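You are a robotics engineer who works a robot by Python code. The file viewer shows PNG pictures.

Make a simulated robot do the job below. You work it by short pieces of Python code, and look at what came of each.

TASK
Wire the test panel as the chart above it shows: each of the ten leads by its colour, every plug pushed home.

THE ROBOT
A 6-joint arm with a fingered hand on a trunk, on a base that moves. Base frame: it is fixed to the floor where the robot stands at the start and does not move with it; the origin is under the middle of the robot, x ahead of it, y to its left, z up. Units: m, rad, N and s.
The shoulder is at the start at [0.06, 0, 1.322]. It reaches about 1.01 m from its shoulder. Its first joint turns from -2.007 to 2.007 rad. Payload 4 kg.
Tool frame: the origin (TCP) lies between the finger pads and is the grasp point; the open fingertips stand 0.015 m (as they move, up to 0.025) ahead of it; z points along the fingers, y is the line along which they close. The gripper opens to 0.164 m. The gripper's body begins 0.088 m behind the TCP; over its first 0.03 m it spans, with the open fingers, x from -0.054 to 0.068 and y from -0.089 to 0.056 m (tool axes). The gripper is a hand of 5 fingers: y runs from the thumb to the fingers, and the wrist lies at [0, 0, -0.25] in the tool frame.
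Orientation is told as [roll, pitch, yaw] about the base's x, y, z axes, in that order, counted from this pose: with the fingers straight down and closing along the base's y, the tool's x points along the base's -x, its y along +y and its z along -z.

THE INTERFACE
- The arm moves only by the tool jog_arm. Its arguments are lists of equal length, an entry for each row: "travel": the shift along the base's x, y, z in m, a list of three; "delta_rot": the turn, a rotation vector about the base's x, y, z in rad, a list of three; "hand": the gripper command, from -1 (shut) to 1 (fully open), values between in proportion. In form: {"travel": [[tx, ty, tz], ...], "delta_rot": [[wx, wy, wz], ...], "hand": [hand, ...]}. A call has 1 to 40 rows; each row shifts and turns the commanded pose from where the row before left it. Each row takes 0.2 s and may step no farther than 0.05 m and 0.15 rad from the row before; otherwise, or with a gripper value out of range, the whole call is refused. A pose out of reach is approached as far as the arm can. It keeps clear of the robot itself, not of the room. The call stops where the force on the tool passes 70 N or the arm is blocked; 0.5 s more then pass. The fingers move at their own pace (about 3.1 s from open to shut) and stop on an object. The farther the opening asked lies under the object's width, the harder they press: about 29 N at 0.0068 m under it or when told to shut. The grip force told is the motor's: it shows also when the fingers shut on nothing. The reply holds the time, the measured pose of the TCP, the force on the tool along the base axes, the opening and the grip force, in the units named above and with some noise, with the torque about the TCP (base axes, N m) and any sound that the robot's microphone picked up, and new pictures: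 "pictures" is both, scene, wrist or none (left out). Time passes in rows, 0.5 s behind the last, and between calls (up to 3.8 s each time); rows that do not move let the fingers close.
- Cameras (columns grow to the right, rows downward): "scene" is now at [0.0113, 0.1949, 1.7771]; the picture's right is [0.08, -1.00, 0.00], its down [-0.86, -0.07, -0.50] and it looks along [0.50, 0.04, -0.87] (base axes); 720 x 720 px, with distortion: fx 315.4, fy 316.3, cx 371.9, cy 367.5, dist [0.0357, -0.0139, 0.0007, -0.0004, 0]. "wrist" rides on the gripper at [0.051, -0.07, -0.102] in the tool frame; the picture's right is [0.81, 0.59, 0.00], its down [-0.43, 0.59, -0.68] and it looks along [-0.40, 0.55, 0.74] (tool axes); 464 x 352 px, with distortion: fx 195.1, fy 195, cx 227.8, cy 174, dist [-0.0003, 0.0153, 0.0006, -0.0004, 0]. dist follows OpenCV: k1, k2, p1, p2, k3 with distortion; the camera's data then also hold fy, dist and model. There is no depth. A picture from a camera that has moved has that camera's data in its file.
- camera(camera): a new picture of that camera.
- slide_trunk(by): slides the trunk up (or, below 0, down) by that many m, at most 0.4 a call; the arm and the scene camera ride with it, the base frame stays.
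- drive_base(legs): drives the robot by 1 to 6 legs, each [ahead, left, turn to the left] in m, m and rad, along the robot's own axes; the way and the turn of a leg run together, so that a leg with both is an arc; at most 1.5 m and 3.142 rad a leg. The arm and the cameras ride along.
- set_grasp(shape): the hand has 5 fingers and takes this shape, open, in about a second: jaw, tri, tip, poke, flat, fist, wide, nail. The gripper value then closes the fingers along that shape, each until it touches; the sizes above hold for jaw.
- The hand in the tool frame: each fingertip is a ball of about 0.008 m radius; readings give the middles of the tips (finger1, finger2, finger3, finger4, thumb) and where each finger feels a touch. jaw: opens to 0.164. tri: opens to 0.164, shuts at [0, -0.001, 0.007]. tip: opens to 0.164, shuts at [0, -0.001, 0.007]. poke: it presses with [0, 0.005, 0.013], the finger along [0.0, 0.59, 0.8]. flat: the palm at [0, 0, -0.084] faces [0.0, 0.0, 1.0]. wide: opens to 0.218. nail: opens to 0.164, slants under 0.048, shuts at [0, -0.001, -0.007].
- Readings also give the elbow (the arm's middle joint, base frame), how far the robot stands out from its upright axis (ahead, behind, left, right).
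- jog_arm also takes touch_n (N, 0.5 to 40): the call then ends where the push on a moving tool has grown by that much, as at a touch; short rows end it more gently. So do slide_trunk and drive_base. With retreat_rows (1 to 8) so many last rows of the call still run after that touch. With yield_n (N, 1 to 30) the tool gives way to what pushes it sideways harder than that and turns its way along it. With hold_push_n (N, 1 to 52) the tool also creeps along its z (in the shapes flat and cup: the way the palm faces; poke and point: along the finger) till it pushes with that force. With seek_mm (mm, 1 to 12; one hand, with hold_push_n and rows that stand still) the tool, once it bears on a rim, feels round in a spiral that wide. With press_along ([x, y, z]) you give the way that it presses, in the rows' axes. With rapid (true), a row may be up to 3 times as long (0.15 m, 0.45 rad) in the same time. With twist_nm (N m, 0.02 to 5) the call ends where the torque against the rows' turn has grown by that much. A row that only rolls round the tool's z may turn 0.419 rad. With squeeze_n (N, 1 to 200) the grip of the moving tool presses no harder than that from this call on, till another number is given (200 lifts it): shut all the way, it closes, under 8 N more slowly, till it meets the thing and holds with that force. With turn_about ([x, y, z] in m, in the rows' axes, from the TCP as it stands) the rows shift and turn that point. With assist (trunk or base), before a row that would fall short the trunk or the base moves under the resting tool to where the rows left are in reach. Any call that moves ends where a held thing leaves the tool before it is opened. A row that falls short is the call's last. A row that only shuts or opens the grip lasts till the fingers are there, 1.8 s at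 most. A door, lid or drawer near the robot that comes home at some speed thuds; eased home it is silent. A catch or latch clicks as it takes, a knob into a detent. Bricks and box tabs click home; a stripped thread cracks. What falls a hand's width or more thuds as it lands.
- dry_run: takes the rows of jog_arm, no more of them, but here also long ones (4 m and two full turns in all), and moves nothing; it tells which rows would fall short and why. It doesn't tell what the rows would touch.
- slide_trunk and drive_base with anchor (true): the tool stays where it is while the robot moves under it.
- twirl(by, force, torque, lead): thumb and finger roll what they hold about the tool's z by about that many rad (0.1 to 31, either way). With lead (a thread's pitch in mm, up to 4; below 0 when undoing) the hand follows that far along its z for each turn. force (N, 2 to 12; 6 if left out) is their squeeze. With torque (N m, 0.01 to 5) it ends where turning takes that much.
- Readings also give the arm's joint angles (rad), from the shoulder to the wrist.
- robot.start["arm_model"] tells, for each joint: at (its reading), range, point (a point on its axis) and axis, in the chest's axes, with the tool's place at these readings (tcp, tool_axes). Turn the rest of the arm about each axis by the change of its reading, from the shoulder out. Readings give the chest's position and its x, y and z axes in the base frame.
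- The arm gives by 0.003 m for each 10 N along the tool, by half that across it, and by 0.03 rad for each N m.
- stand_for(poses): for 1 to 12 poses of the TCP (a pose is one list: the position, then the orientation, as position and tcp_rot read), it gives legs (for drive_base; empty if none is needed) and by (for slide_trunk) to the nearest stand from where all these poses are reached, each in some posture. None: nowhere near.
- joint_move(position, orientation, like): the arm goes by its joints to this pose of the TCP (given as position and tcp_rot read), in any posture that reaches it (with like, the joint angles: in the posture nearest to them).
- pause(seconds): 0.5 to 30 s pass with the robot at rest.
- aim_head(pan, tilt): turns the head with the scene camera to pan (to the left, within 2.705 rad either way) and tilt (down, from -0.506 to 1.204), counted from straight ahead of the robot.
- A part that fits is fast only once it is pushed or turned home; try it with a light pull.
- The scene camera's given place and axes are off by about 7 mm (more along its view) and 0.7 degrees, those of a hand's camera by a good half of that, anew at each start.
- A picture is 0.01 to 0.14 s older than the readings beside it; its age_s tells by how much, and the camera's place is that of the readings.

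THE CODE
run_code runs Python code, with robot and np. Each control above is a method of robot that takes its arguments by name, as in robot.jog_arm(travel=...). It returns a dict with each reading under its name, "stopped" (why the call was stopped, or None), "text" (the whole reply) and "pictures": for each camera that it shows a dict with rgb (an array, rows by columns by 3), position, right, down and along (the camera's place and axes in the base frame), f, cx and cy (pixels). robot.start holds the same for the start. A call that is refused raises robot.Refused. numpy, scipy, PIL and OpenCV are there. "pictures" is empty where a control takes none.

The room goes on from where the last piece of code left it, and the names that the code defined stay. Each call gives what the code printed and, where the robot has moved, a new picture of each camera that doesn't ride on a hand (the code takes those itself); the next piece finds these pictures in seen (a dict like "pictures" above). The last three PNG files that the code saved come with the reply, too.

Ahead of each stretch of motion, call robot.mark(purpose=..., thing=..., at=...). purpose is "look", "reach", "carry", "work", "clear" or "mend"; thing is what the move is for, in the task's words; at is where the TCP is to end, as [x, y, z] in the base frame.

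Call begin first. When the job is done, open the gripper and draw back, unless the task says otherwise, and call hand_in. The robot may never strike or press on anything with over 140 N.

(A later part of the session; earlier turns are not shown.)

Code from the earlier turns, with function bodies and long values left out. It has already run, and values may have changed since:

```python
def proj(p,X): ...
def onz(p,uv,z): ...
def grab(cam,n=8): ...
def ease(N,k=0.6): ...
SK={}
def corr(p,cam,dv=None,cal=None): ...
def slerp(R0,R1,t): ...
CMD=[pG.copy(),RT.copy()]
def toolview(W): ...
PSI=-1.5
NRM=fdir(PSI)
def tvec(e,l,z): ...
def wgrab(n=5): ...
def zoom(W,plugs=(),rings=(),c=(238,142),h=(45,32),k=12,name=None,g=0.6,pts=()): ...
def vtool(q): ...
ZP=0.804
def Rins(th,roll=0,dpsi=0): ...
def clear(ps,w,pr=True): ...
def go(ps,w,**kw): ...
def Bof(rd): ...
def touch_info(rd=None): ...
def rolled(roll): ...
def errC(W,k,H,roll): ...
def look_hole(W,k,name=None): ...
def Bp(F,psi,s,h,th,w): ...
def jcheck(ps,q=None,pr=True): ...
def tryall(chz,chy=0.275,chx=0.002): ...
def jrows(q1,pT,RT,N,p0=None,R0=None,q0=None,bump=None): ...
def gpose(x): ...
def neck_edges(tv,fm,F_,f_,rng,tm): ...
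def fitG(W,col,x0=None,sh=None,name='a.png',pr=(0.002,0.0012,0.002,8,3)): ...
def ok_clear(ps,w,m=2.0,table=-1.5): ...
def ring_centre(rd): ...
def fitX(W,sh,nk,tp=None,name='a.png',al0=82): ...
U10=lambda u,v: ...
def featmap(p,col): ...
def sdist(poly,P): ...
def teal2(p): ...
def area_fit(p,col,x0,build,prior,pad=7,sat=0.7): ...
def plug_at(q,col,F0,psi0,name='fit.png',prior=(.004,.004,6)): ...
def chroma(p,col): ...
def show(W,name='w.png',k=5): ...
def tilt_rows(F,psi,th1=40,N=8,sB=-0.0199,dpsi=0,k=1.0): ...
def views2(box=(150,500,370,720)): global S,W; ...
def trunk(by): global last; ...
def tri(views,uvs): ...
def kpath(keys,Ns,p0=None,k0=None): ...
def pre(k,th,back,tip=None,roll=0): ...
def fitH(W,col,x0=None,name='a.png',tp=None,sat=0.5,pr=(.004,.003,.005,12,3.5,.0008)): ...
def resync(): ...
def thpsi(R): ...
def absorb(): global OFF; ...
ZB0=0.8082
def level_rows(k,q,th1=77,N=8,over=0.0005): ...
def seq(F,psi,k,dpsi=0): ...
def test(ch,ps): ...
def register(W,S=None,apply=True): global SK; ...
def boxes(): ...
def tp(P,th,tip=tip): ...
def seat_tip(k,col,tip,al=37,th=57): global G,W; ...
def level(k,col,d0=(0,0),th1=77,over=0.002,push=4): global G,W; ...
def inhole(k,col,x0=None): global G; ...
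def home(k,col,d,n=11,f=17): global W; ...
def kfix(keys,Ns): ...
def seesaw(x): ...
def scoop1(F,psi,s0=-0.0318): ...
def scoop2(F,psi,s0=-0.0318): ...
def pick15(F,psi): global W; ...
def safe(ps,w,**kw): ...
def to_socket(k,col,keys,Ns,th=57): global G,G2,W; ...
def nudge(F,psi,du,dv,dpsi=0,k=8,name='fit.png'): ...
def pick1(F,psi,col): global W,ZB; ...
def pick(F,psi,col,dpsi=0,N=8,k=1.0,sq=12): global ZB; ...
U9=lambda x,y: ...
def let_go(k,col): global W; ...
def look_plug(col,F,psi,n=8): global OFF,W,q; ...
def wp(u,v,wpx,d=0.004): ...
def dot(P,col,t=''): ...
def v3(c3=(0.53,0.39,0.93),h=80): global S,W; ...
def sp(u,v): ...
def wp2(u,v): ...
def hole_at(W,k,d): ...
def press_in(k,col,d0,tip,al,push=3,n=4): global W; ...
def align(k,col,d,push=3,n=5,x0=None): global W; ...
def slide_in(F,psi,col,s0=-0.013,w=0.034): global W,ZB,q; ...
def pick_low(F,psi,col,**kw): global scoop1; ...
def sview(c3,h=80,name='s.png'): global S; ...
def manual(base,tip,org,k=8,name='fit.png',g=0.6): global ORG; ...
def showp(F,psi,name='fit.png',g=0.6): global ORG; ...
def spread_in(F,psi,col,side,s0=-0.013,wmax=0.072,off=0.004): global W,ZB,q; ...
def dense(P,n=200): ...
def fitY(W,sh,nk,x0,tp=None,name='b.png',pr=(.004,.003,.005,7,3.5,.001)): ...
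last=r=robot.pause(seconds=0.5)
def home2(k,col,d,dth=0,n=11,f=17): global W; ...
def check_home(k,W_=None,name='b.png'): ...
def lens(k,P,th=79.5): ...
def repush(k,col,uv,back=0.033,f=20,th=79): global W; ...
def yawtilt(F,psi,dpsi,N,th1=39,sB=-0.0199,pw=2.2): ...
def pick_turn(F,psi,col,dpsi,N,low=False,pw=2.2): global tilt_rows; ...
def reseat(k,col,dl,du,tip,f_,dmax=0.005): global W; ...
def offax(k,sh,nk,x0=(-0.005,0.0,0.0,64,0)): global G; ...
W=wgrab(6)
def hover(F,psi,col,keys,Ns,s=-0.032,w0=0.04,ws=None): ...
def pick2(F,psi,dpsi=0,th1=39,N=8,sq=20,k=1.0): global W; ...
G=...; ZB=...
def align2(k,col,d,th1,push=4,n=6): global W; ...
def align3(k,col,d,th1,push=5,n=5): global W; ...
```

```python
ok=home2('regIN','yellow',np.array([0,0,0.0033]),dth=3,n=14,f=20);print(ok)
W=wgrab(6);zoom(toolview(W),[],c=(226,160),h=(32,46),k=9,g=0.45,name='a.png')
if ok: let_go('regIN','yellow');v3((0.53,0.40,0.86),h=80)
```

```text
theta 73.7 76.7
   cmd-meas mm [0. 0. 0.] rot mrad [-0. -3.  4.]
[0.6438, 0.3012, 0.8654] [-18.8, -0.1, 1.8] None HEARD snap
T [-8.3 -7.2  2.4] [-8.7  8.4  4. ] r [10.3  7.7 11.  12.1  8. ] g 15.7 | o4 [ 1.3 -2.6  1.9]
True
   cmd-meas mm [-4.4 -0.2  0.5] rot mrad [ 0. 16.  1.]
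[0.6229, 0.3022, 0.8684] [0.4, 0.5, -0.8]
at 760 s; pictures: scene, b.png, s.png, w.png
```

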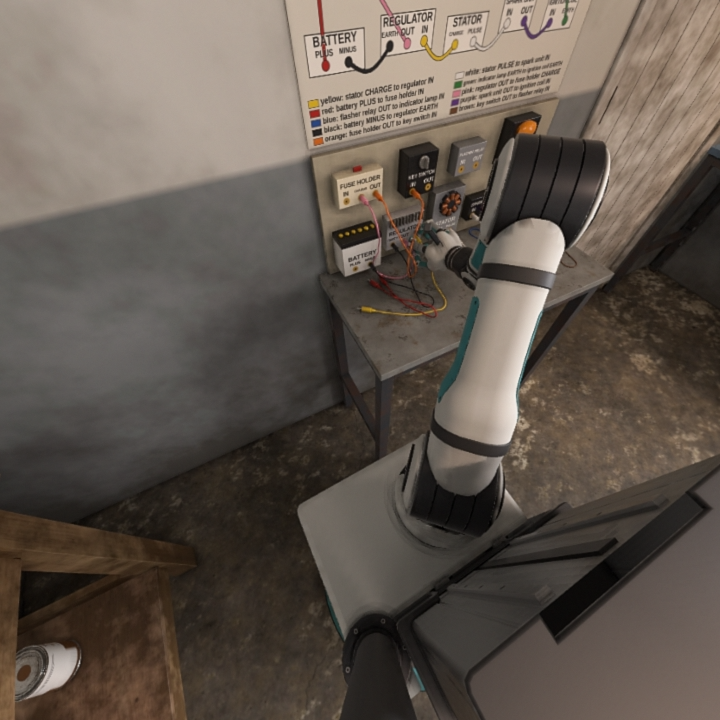

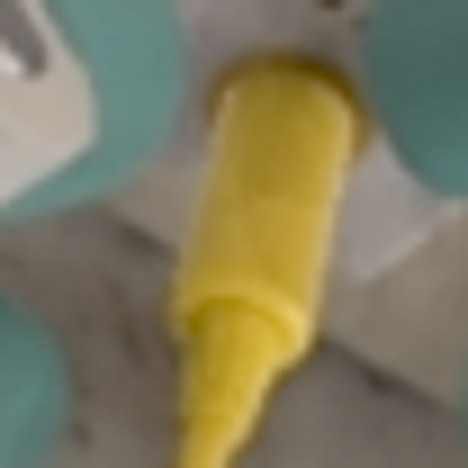

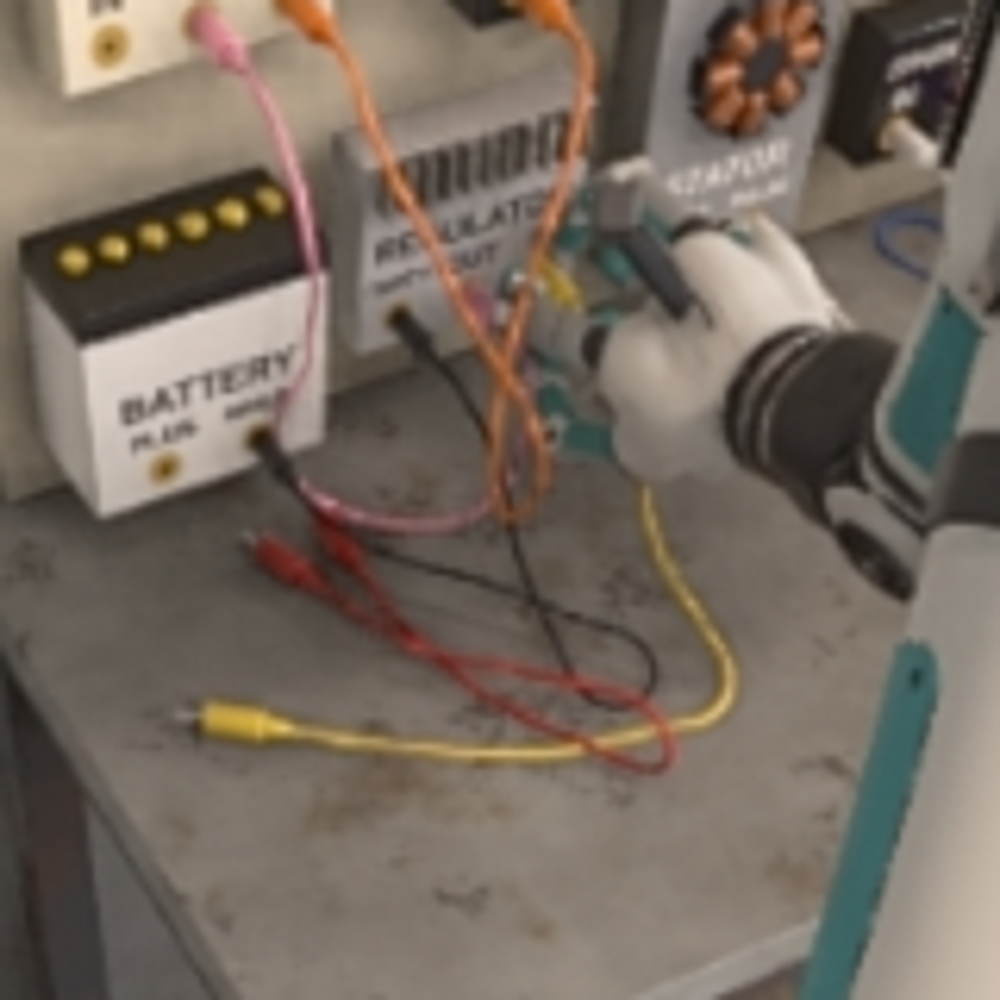

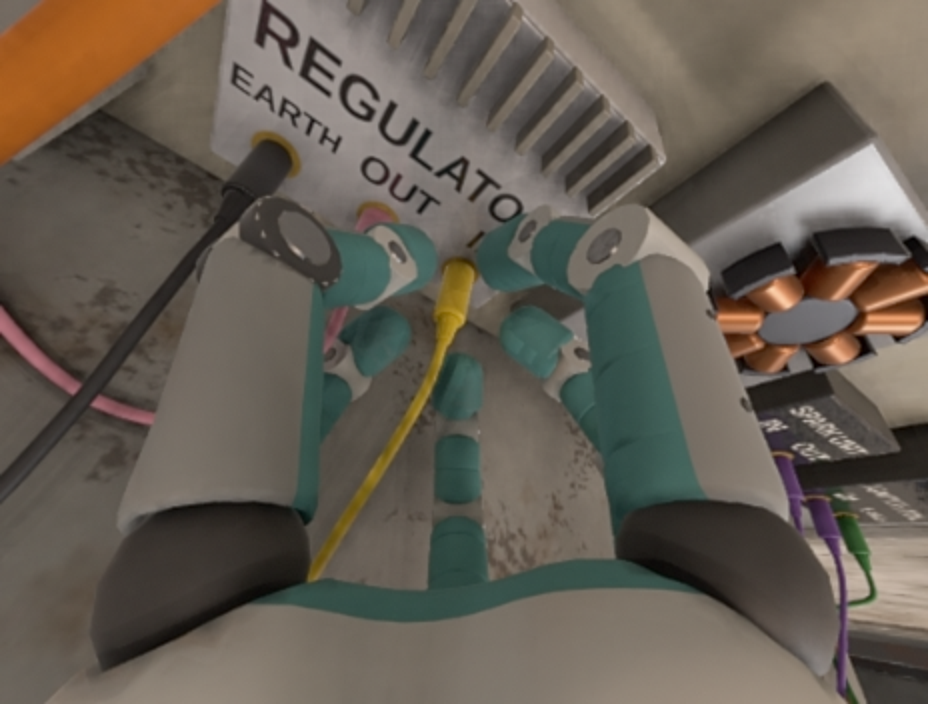

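```python
S=grab('scene',8);Sc=corr(S,'scene');c=proj(S,np.array((0.53,0.40,0.86)));x0,y0=int(c[0]-80),int(c[1]-80)
P=onz(Sc,np.array((203,718))/6.25-0.5+[x0,y0],ZP);F,psi=plug_at(Sc,'yellow',P[:2],62,name=None,prior=(.005,.005,10))
F=F+[-0.002,0.003,0]
F,psi=hover(F,psi,'yellow',[(0.565,0.30,0.892,0,72),(0.49,0.305,0.935,10,55),(0.44,0.39,0.96,30,35),(0.465,0.485,0.915,50,15)],[5,5,6,6,8]);v3((0.5,0.47,0.84),h=65)
```

```text
plug yellow [0.5258 0.5459 0.804 ] 48.8 sd [0.0006 0.0006 1.9593] (0.08, np.float64(1.07))
clearance mm {} of 30
rows 30 max joint step 0.15 ik err 0.0000 q end [0.29 0.28 1.92 0.1  0.91 0.69] j5 min 0.88 j6 -0.71 0.69
   cmd-meas mm [ 3.1  2.1 -2. ] rot mrad [-10.  11.   1.]
[0.5118, 0.5366, 0.8408] None [0.0, -0.8, 0.1] 0.0237 0.0067
vis-cmd [-4.  -1.8  0.6] OFF [-4.  -1.8  0.6]
plug yellow [0.5247 0.5498 0.804 ] 50.8 sd [0.0001 0.0001 0.3365] (0.1, np.float64(0.99))
at 767 s; pictures: scene, fit.png, s.png, w.png
```

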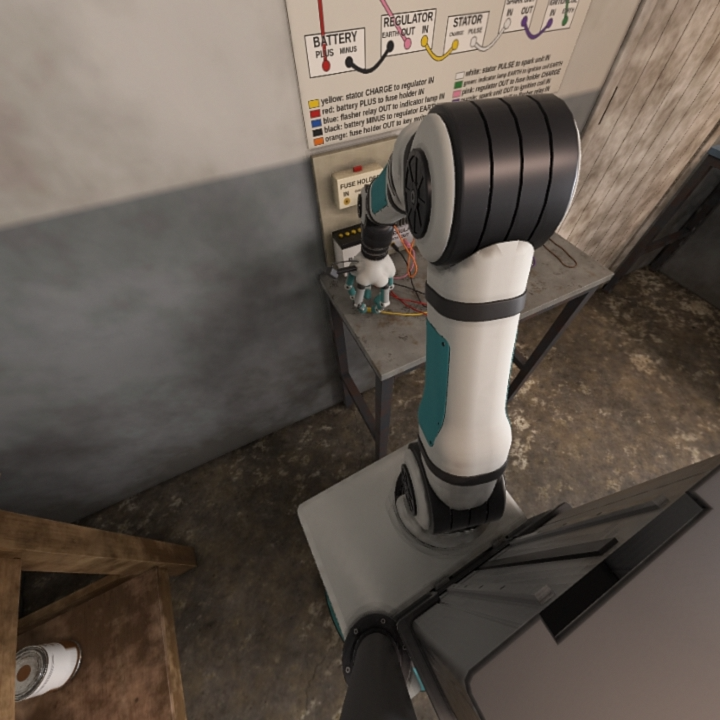

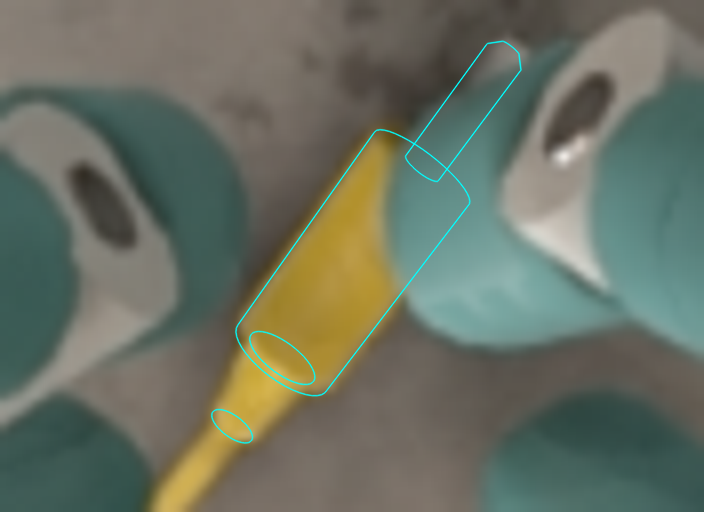

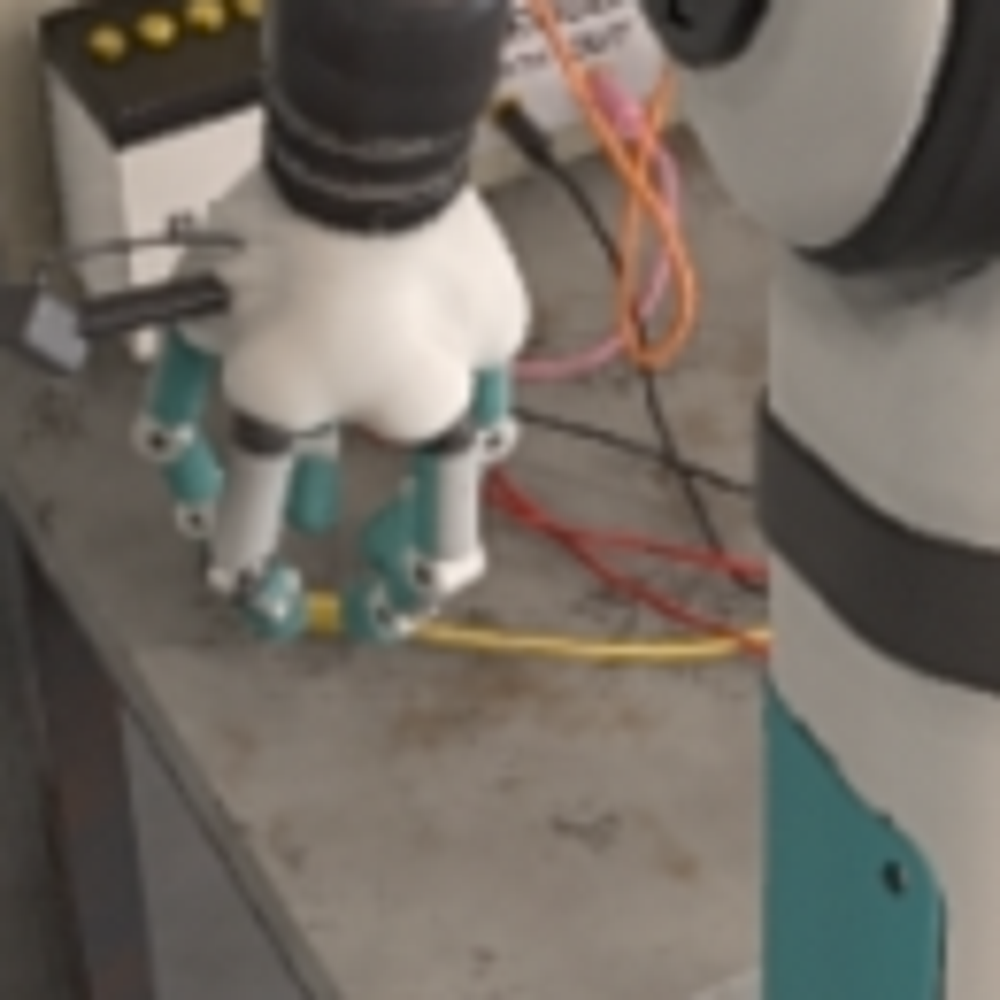

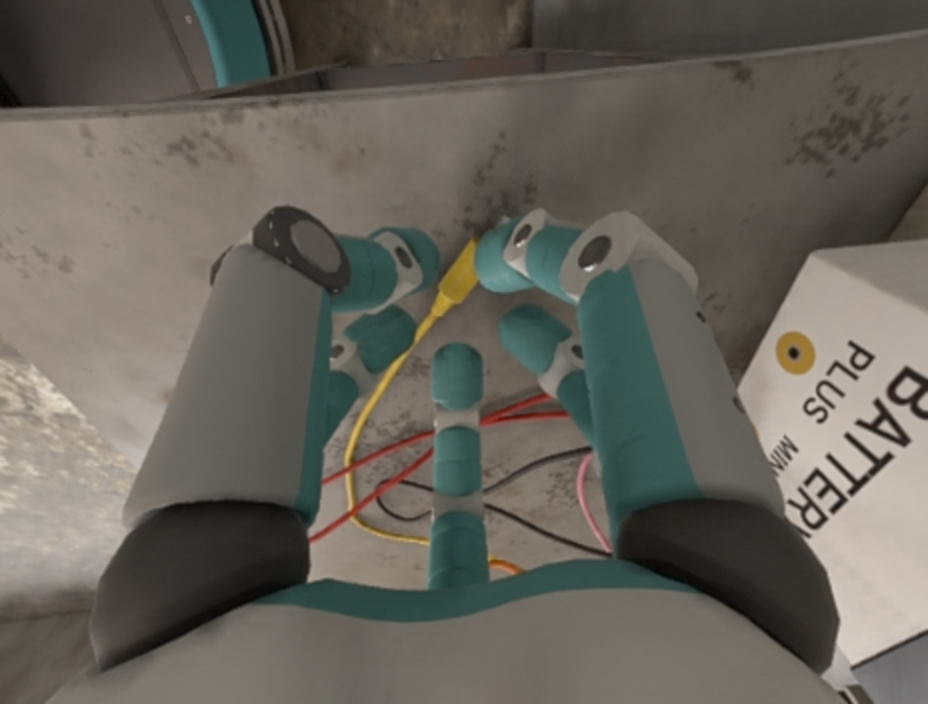

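```python
ok=pick(F,psi,'yellow',dpsi=-5,N=8);print(ok)
if ok: G=fitH(W,'yellow',[-0.006,0.001,0.0,41,0])
```

```text
cmd-meas mm [-0.2 -0.2 -1.2] rot mrad [-8.  0.  3.]
[0.5164, 0.5395, 0.8178] [-1.0, 0.6, 1.0] 0.5
T [-19.2 -13.9   6.5] [-18.4  14.4   6.7] r [24.7 22.7 23.8 23.3 23.8] g 0.0 | o1 [-2.4 -2.2  9.4]
   cmd-meas mm [-1.4  0.8 -2.9] rot mrad [-8.  0.  3.]
[0.5176, 0.5385, 0.8186] [0.1, 0.2, -0.2] 0.26
T [-19.2 -13.9   6.5] [-18.4  14.4   6.7] r [23.7 22.7 23.8 23.3 23.8] g 0.1 | o1 [-0.6 -0.6  8. ]
   cmd-meas mm [-2.8 -0.9 -3.7] rot mrad [-8.  0.  3.]
[0.519, 0.5402, 0.8185] [0.6, 0.1, 1.4] 0.61
T [-19.2 -13.9   6.5] [-18.4  14.4   6.7] r [22.9 22.7 23.8 23.3 23.8] g 0.1 | o1 [-1.2 -0.8  8.9]
   cmd-meas mm [-2.8 -0.9 -4.5] rot mrad [-8.  0.  3.]
[0.519, 0.5402, 0.8184] [0.5, 0.2, 1.2] 0.61
T [-19.2 -13.9   6.5] [-19.   14.5   7.2] r [23.8 22.7 23.8 23.8 23.8] g 0.0 | o1 [-1.1 -0.6  8.9]
STOP 1
False
at 772 s; pictures: scene, w.png
```

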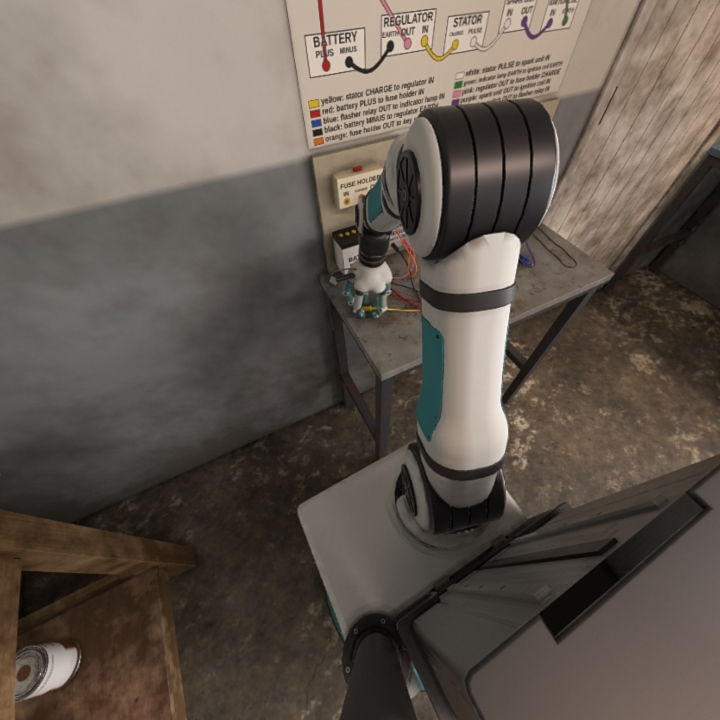

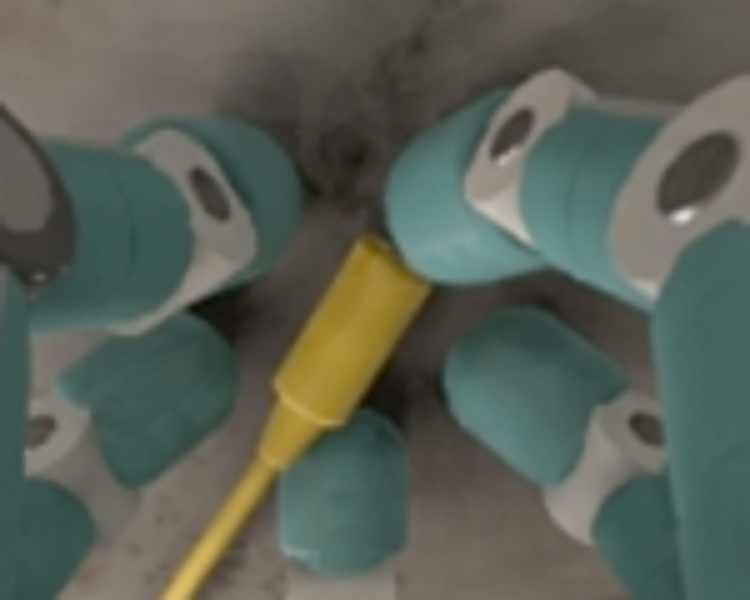

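```python
def settle(F,psi,n=3):
    global ZB
    for it in range(n):
        ZB-=0.0009;r=go([scoop1(F,psi)[-1]]*3,0.032);fz=r.get('mean force',r['contact_force'])[2];print(r['position'],r['contact_force'],fz);touch_info()
        t=r.get('touch') or [None]*5
        if fz>=5.5 or (fz>2.5 and (t[2] or t[3])): break
    if fz>6: ZB+=(fz-5)*0.0003
    return fz,t
fz,t=settle(F,psi,2);print(ZB)
```

```text
cmd-meas mm [-3.2 -0.4 -5. ] rot mrad [-8.  0.  3.]
[0.5194, 0.5397, 0.818] [-0.4, 1.2, 3.7] 3.95
T [-19.  -13.6   5.5] [-20.4  15.    5.6] r [24.2 22.7 23.4 25.3 23.8] g 0.0 | o1 [-0.8 -0.7  8.2] | o4 [-0.6 -5.7 10.2]
0.8038
at 773 s; pictures: scene
```

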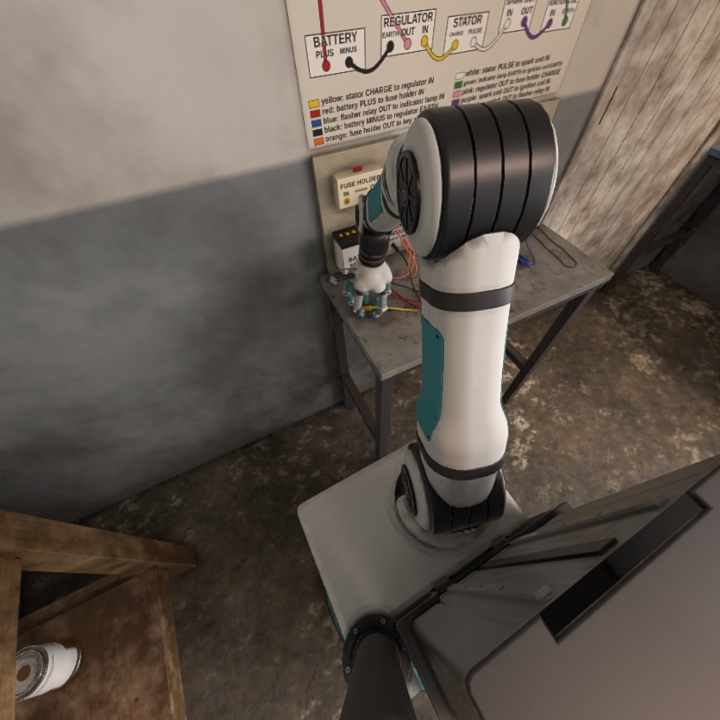

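```python
ZB+=0.001
ok=pick15(F,psi) and pick2(F,psi,dpsi=-5,N=8,sq=11);print(ok)
if ok: ZB=ZB0;G=fitH(W,'yellow',[-0.006,0.001,0.0,41,0])
```

```text
cmd-meas mm [-1.  -0.  -2.1] rot mrad [-4.  2.  2.]
[0.5216, 0.5447, 0.8172] [-0.7, 0.0, 0.5] 0.0287
T [-14.9 -11.9   4.5] [-15.7  11.8   4.9] r [18.4 15.7 19.1 19.7 18.1] g 4.6 | o1 [-5.9 -1.8  2.9] | o3 [ 1.7  4.9 -1.1] | o4 [ 2.7 -6.8 -0.1]
clearance mm {'table': (np.float64(-2.1), 7)} of 8
rows 8 max joint step 0.12 ik err 0.0000 q end [ 0.56  0.29  2.12  0.97  0.84 -0.19] j5 min 0.79 j6 -0.19 0.51
   cmd-meas mm [-0.6  1.4 -0.6] rot mrad [-13.   2.  -0.]
[0.5175, 0.5379, 0.8211] [0.4, 0.5, 0.0] 0.0275 None
T [-11.5 -10.9   3.8] [-12.3  11.4   4.3] r [15.8 12.9 15.8 16.7 15.6] g 6.7 | o1 [-2.6 -1.6  8.4] | o3 [ 2.1  4.2 -2.1] | o4 [ 0.8 -6.7 -1.1]
   cmd-meas mm [-1.9  0.8 -1.6] rot mrad [-13.   2.  -0.]
[0.5188, 0.5385, 0.8224] [0.2, -0.2, -0.2] 0.0265
T [-11.4 -10.2   2.9] [-11.3  11.4   2.4] r [15.8  9.9 15.3 16.1 12.3] g 10.8 | o1 [-2.7 -1.   8.7] | o2 [-2.6  4.9  3.3] | o3 [ 1.4  4.6 -1.5] | o4 [ 1.8 -6.2  0.7] | o5 [-3.8 -5.8  2.6]
True
shoulder [-8.1  1.2 -0.9] alpha 41.3 yaw 0.4 D 12.1 tip [21.1  1.4 24.8] sd [1.1 0.9 1.4] a 16.9 [ 0.3  0.6  0.4 -1.1 -0.1] dil 0.55
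at 777 s; pictures: scene, w.png, a.png
```

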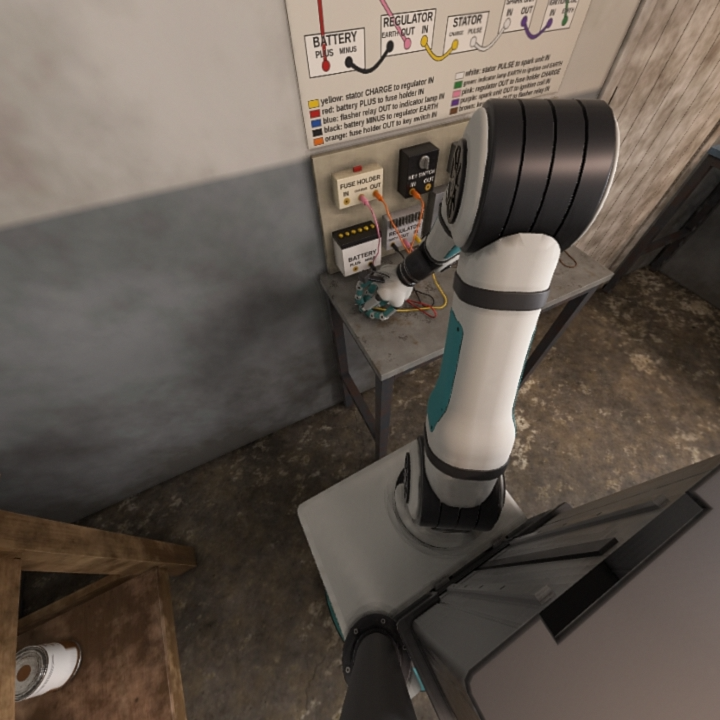

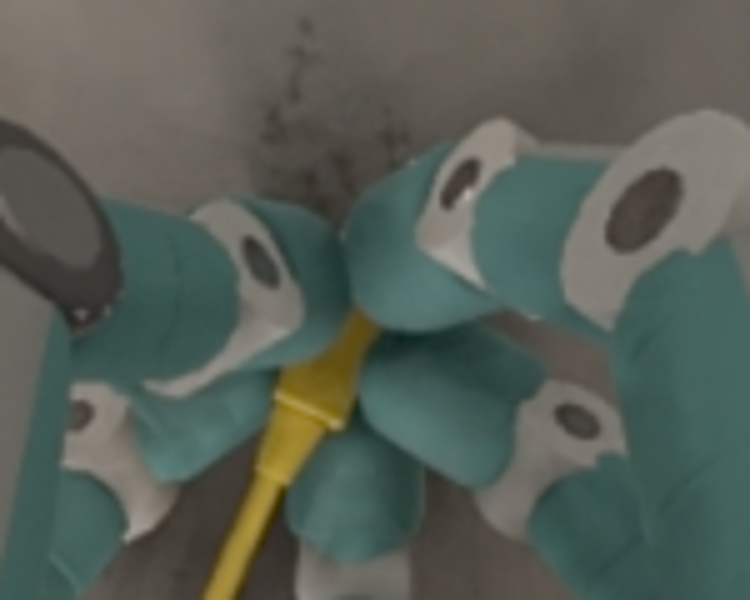

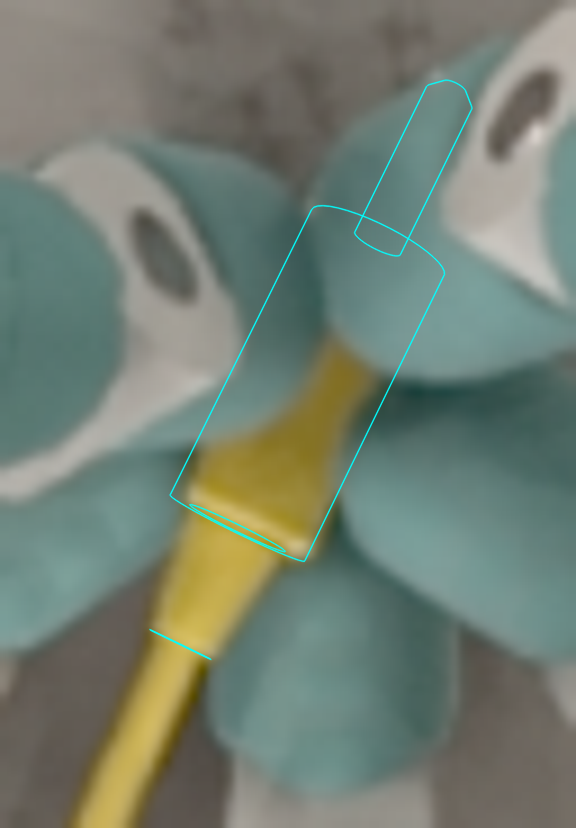

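```python
resync()
keys=[(0.492,0.52,0.856,41,40),(0.428,0.46,0.885,31,42),(0.405,0.37,0.905,19,46),(0.44,0.272,0.915,8,52),(0.53,0.228,0.895,1,56),(0.585,0.227,0.858,-1.5,57)]
Ns=[4,5,5,5,5,4,4]
pe,Re=pre('stCH',57,0.015);ps=kfix(keys+[(*pe,PSI,57)],Ns);J=jcheck(ps,pr=False);print(J[:,1].min(),J[:,4].max(),J[:,2].max())
ok=to_socket('stCH','yellow',keys,Ns);print(ok,last['stopped'])
sview((0.50,0.38,0.84),80)
```

```text
0.034926114902450074 0.9850198614700444 2.269513665437626
clearance mm {'table': (np.float64(4.9), 0)} of 32
rows 32 max joint step 0.05 ik err 0.0000 q end [ 0.87  0.63  1.7   1.56  0.68 -0.22] j5 min 0.68 j6 -0.22 -0.12
   cmd-meas mm [ 0.4 -1.3  0.4] rot mrad [10.  1. 10.]
[0.6055, 0.2286, 0.8367] [-0.1, 0.0, -1.2] None
T [-10.2 -10.7   3. ] [-11.1  11.    3.8] r [15.2  9.4 14.8 15.6 11.2] g 10.6 | o1 [-3.  -1.   7.4] | o2 [-3.4  4.1  1.7] | o3 [ 2.1  4.4 -1. ] | o4 [ 2.9 -4.8 -1.1] | o5 [-2.  -4.3  2.3]
ring [0.7 2.1] [0.12 0.12] 62 hole [0.8 2.1] 39
refine ['stCH'] [-0.6 -1.3 -0.3  0.3 -0.1 -0.1] max res 0.3
shoulder [-7.8  0.8 -0.2] alpha 43.1 yaw 0.7 D 11.8 tip [20.7  1.2 26.5] sd [1.3 0.9 1.5] a 17.1 [ 0.2 -0.2  0.4 -0.5 -0. ] dil 0.73
shoulder [-5.4  0.3  2.1] alpha 43.5 yaw 3.5 D 12.0 tip [22.8  2.7 28.9] sd up 1.7 lat 1.9 a_pair 27.9 below 4.6 7 [ 0.2 -1.  -0.1 -2.8]
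True None
at 785 s; pictures: scene, a.png, w.png, s.png
```

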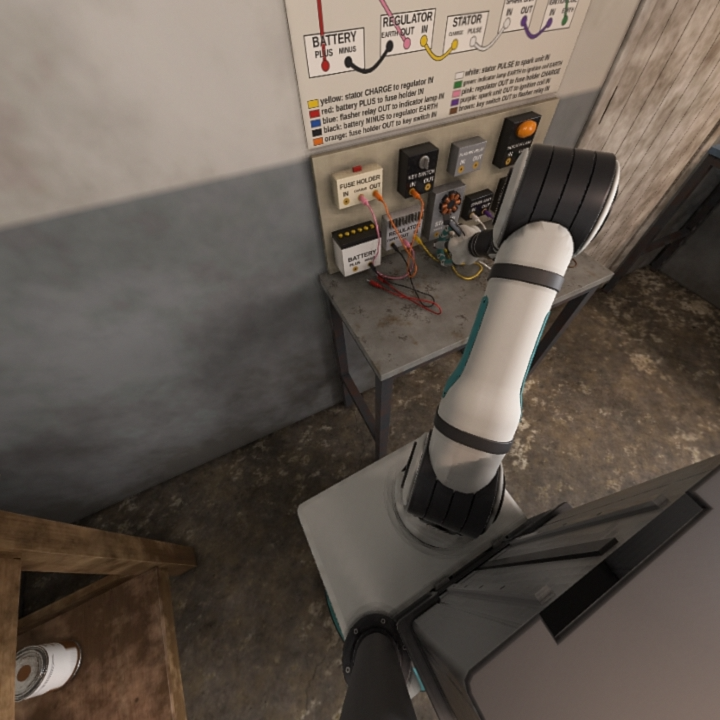

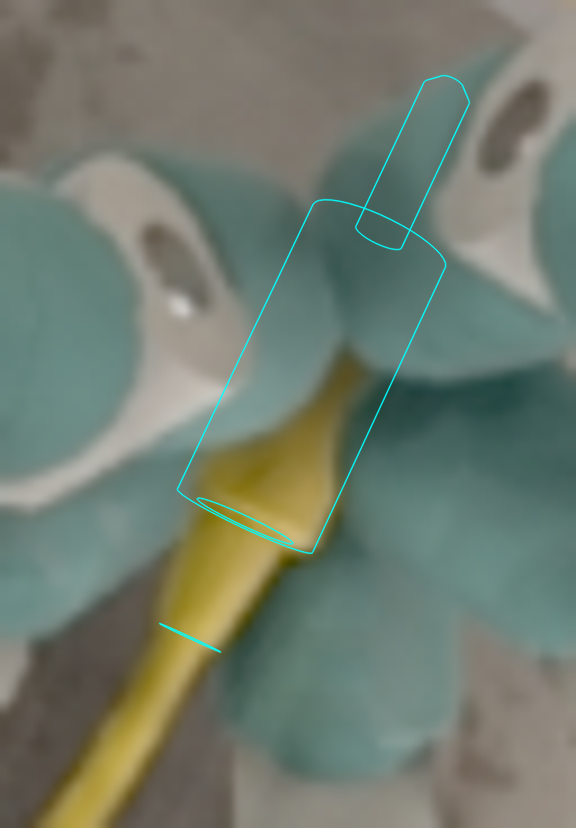

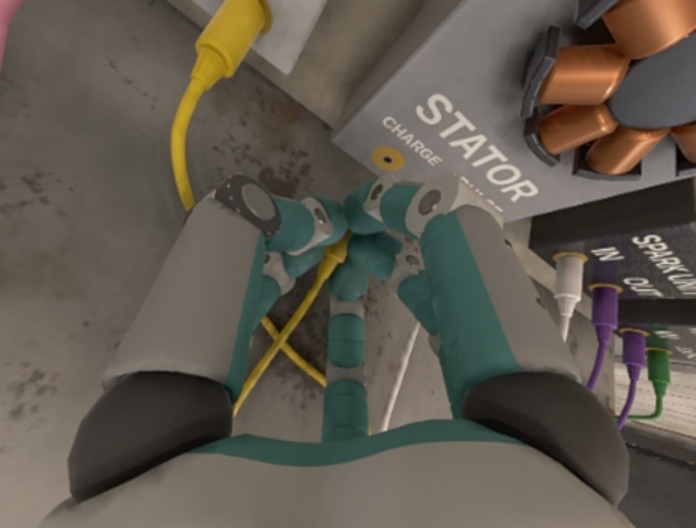

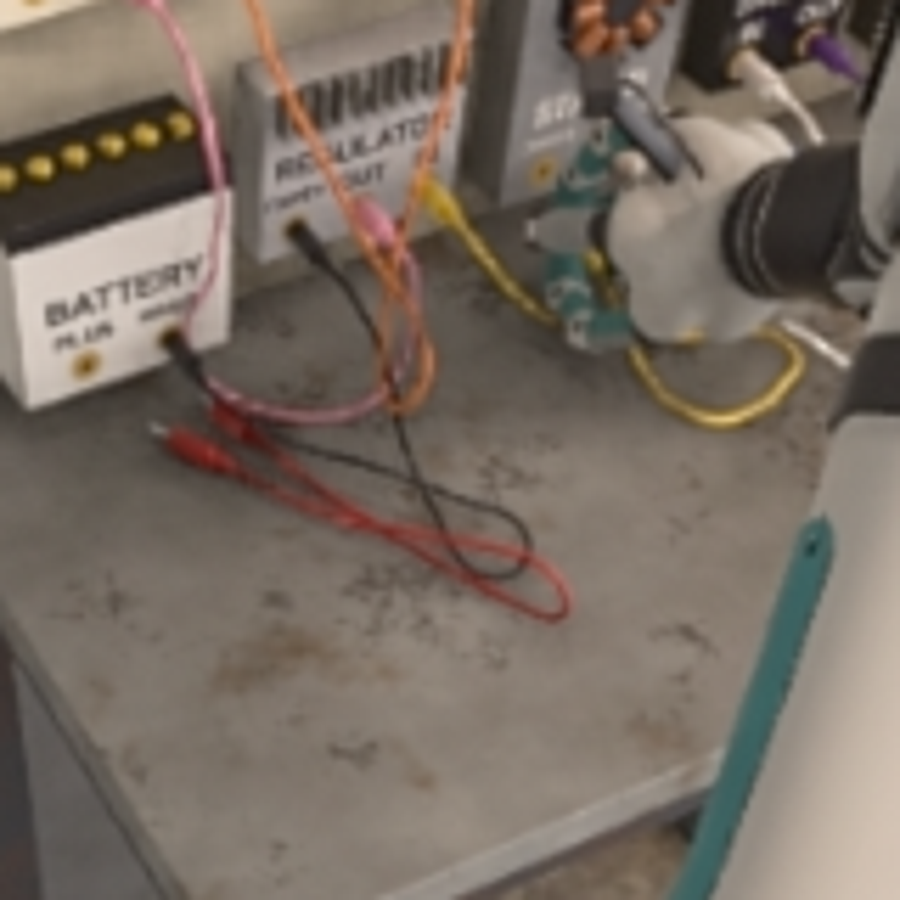

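```python
tipP=tvec(0.0207,0.0010,0.0266);fP=tvec(np.cos(np.radians(42)),0,np.sin(np.radians(42)))
print(seat_tip('stCH','yellow',tipP,al=42,th=57))
```

```text
clearance mm {'stCH': (np.float64(4.8), 6), 'statorcoil': (np.float64(-0.9), 6), 'table': (np.float64(11.5), 0)} of 7
rows 7 max joint step 0.03 ik err 0.0000 q end [ 0.85  0.66  1.64  1.53  0.66 -0.17] j5 min 0.66 j6 -0.21 -0.17
False
at 785 s; pictures: none, as the robot has not moved
```

```python
for th in(73,76,79): print(th,clear([(SK['stCH']-b*NRM+[0,0,0.008],Rins(th,0)) for b in(0.03,0.022,0.017)],0.012,pr=False))
print(seat_tip('stCH','yellow',tipP,al=42,th=61))
```

```text
73 {'stCH': (np.float64(-2.9), 2), 'statorcoil': (np.float64(-3.6), 2), 'table': (np.float64(11.5), 0)}
76 {'stCH': (np.float64(-2.3), 2), 'statorcoil': (np.float64(-1.4), 2), 'table': (np.float64(9.4), 0)}
79 {'stCH': (np.float64(-1.7), 2), 'statorcoil': (np.float64(0.4), 2), 'table': (np.float64(7.4), 0)}
clearance mm {'stCH': (np.float64(6.5), 6), 'statorcoil': (np.float64(3.1), 6), 'table': (np.float64(9.9), 0)} of 7
rows 7 max joint step 0.04 ik err 0.0000 q end [ 0.86  0.67  1.67  1.67  0.71 -0.3 ] j5 min 0.69 j6 -0.32 -0.25
   cmd-meas mm [-0.  -0.8 -0.6] rot mrad [6. 7. 6.]
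[0.6229, 0.2239, 0.8413] [-1.4, 0.4, 0.4] stopped in row 7: 
T [-10.2 -10.7   3. ] [-10.5  10.2   4.1] r [15.2  9.4 14.8 14.6 11.2] g 11.0 | o1 [-3.8 -0.   7.2] | o2 [-4.5  3.3  1.7] | o3 [ 2.6  4.8 -1.2] | o4 [ 1.8 -4.2 -0.5] | o5 [-1.4 -4.2  2.5]
ring [3.1 2.2] [0.28 0.17] 23 hole [4.9 3.9] 6
refine ['stCH'] [-2.1 -1.4 -0.2  0.3 -0.4 -0.1] max res 0.5
tip: in 1.6 up 1.3 left -0.2 | if on the face: up 3.2 left 0.8 | if at hole height: in 2.7 left -0.8 | B back 33.6 up -14.3 left -1.3 | plug pitch 19.1 yaw -0.3
True
at 787 s; pictures: scene, a.png
```

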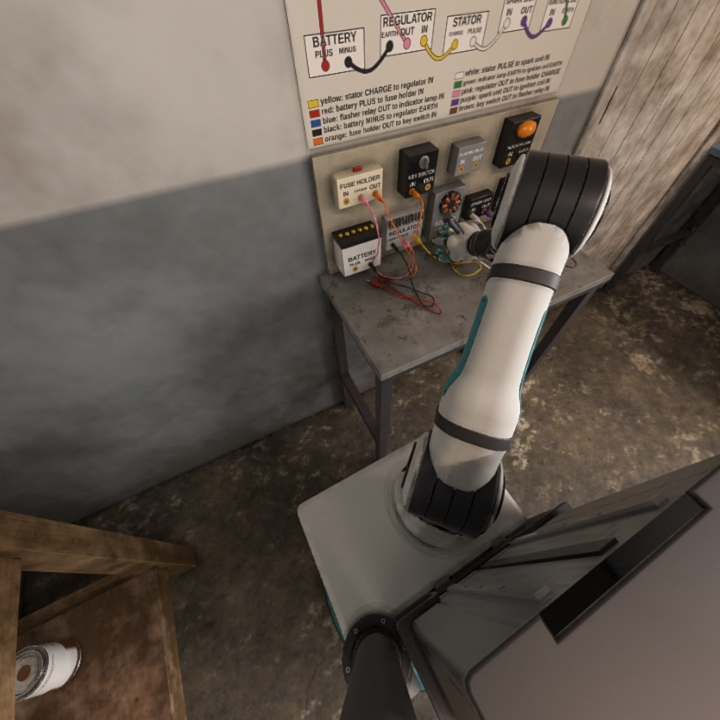

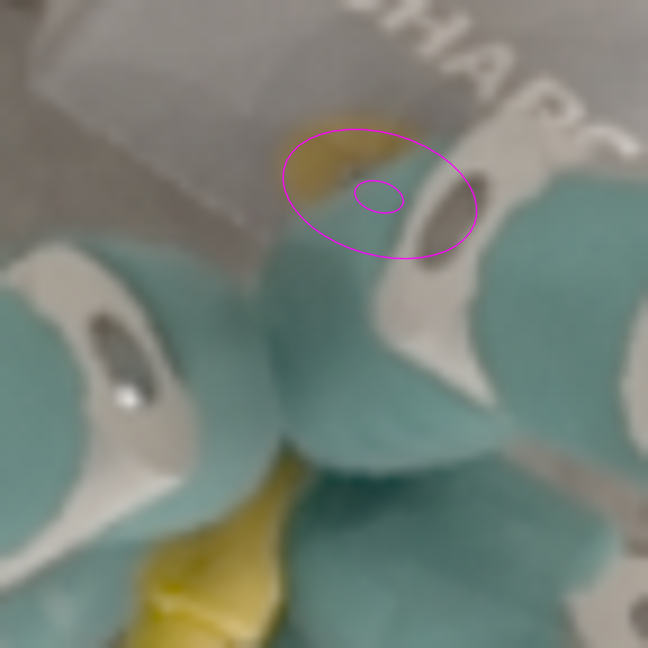

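```python
def level(k,col,d0=(0,0),th1=77,over=0.002,push=4,sq=12):
    global W,G
    d0=np.array([0,d0[0],d0[1]]);P,R=vtool(W['q']);p0,R0=CMD[0].copy(),CMD[1].copy();R1=Rins(th1,0)
    d=SK[k]+[0,0,over]-R1@tvec(0.0015,0.0007,0.001)-P;d=d-(d@NRM)*NRM;print('shift',(d*1e3).round(1))
    ps=[(p0+d0,R0)]*(2 if np.any(d0) else 1)+[(p0+d0+(d-d0)*min(1,1.15*t),slerp(R0,R1,t)) for t in ease(8,0.3)]
    robot.mark(purpose='work',thing=col+' plug',at=ps[-1][0].tolist())
    r=go(ps,0.0,hold_push_n=push,press_along=NRM.tolist(),squeeze_n=sq);print(r['position'],r['contact_force'],r['stopped'],r['width']);touch_info();resync()
    T=np.array(r['fingertips']);flip=np.hypot(*T[0,:2])<0.0145
    W=wgrab(6);look_hole(W,k);errC(W,k,G,0);zoom(toolview(W),[],c=(226,160),h=(32,46),k=9,g=0.45,name='a.png')
    return flip
hole_at(W,'stCH',[2.6,0.9])
fl=level('stCH','yellow',d0=(0.0006,0.0),over=0.006,th1=78,sq=10);print(fl)
```

```text
refine ['stCH'] [-1.8 -0.6 -0.1  0.2 -0.4 -0.1] max res 0.3
shift [0.  0.9 8.4]
   cmd-meas mm [0. 0. 0.] rot mrad [ 1. -6.  8.]
[0.6225, 0.2239, 0.848] [-3.7, 0.2, -1.7] None 0.0195
T [-9.  -9.   4.2] [-10.5  10.2   4.1] r [ 9.7  9.9 12.8 14.6 11.2] g 9.9 | o3 [ 2.1  2.4 -1.6] | o4 [ 2.9 -5.  -1.7] | o5 [-0.9 -4.4  0.3]
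ring [3.2 0.5] [0.36 0.16] 17 hole [ 2.1 -1.8] 7
refine ['stCH'] [-2.1 -0.3 -0.1  0.1 -0.4 -0.1] max res 0.8
tip: in -0.2 up 16.6 left -0.6 | if on the face: up 16.4 left -0.7 | if at hole height: in 24.8 left -11.7 | B back 28.9 up -7.3 left -1.0 | plug pitch 32.5 yaw 0.4
True
at 789 s; pictures: scene, a.png
```

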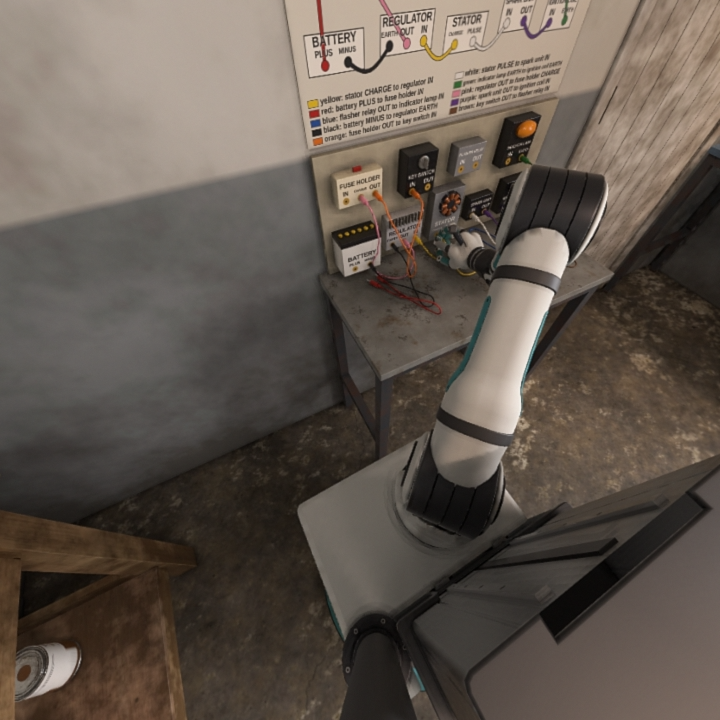

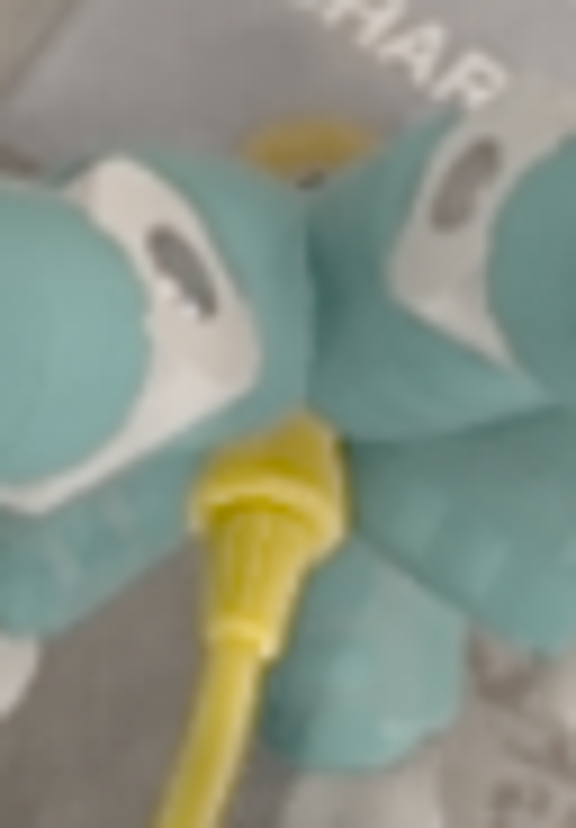

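```python
d=offax('stCH',U9(266,522),U9(240,640),x0=(-0.004,0.0,-0.001,72,0));print(d)
d=np.clip(d,-0.004,0.004)
ok=home2('stCH','yellow',d*0.9,dth=1,n=13,f=19);print(ok)
W=wgrab(6);zoom(toolview(W),[],c=(226,160),h=(32,46),k=9,g=0.45,name='a.png')
if ok: let_go('stCH','yellow');v3((0.53,0.33,0.86),h=80)
```

```text
shoulder [-4.9  1.  -3.3] alpha 77.8 yaw 0.4 D 11.6 tip [ 3.3  1.3 34.9] a 18.0 [ 0.   0.  -0.  -0.1  0.1 -1.1  0.3  0.9 -0.3  0.3 -0.1]
shoulder back 35.1 up -1.0 left -0.5
tip: in 3.9 up -1.1 left -0.6 | if on the face: up 2.0 left 1.0 | if at hole height: in 2.6 left -0.1 | B back 28.9 up -7.3 left -1.0 | plug pitch -0.1 yaw -0.1
[0.     0.0005 0.001 ]
theta 77.3 78.3
   cmd-meas mm [0. 0. 0.] rot mrad [-3.  5.  4.]
[0.6335, 0.2246, 0.8492] [-18.6, 1.8, -1.0] None HEARD snap
T [-9.  -9.   4.2] [-9.7 10.5  3. ] r [ 8.9  8.7 12.8 14.3 10.1] g 15.9 | o2 [-1.5  3.6 -0.3] | o3 [ 3.3  3.4 -0.5] | o4 [ 3.4 -4.1 -0.5] | o5 [-0.8 -4.5 -0.2]
True
   cmd-meas mm [-1.4 -1.4 -1.2] rot mrad [-1. 18. -1.]
[0.6095, 0.2263, 0.8547] [0.1, 0.2, -0.3]
at 793 s; pictures: scene, b.png, s.png, w.png
```

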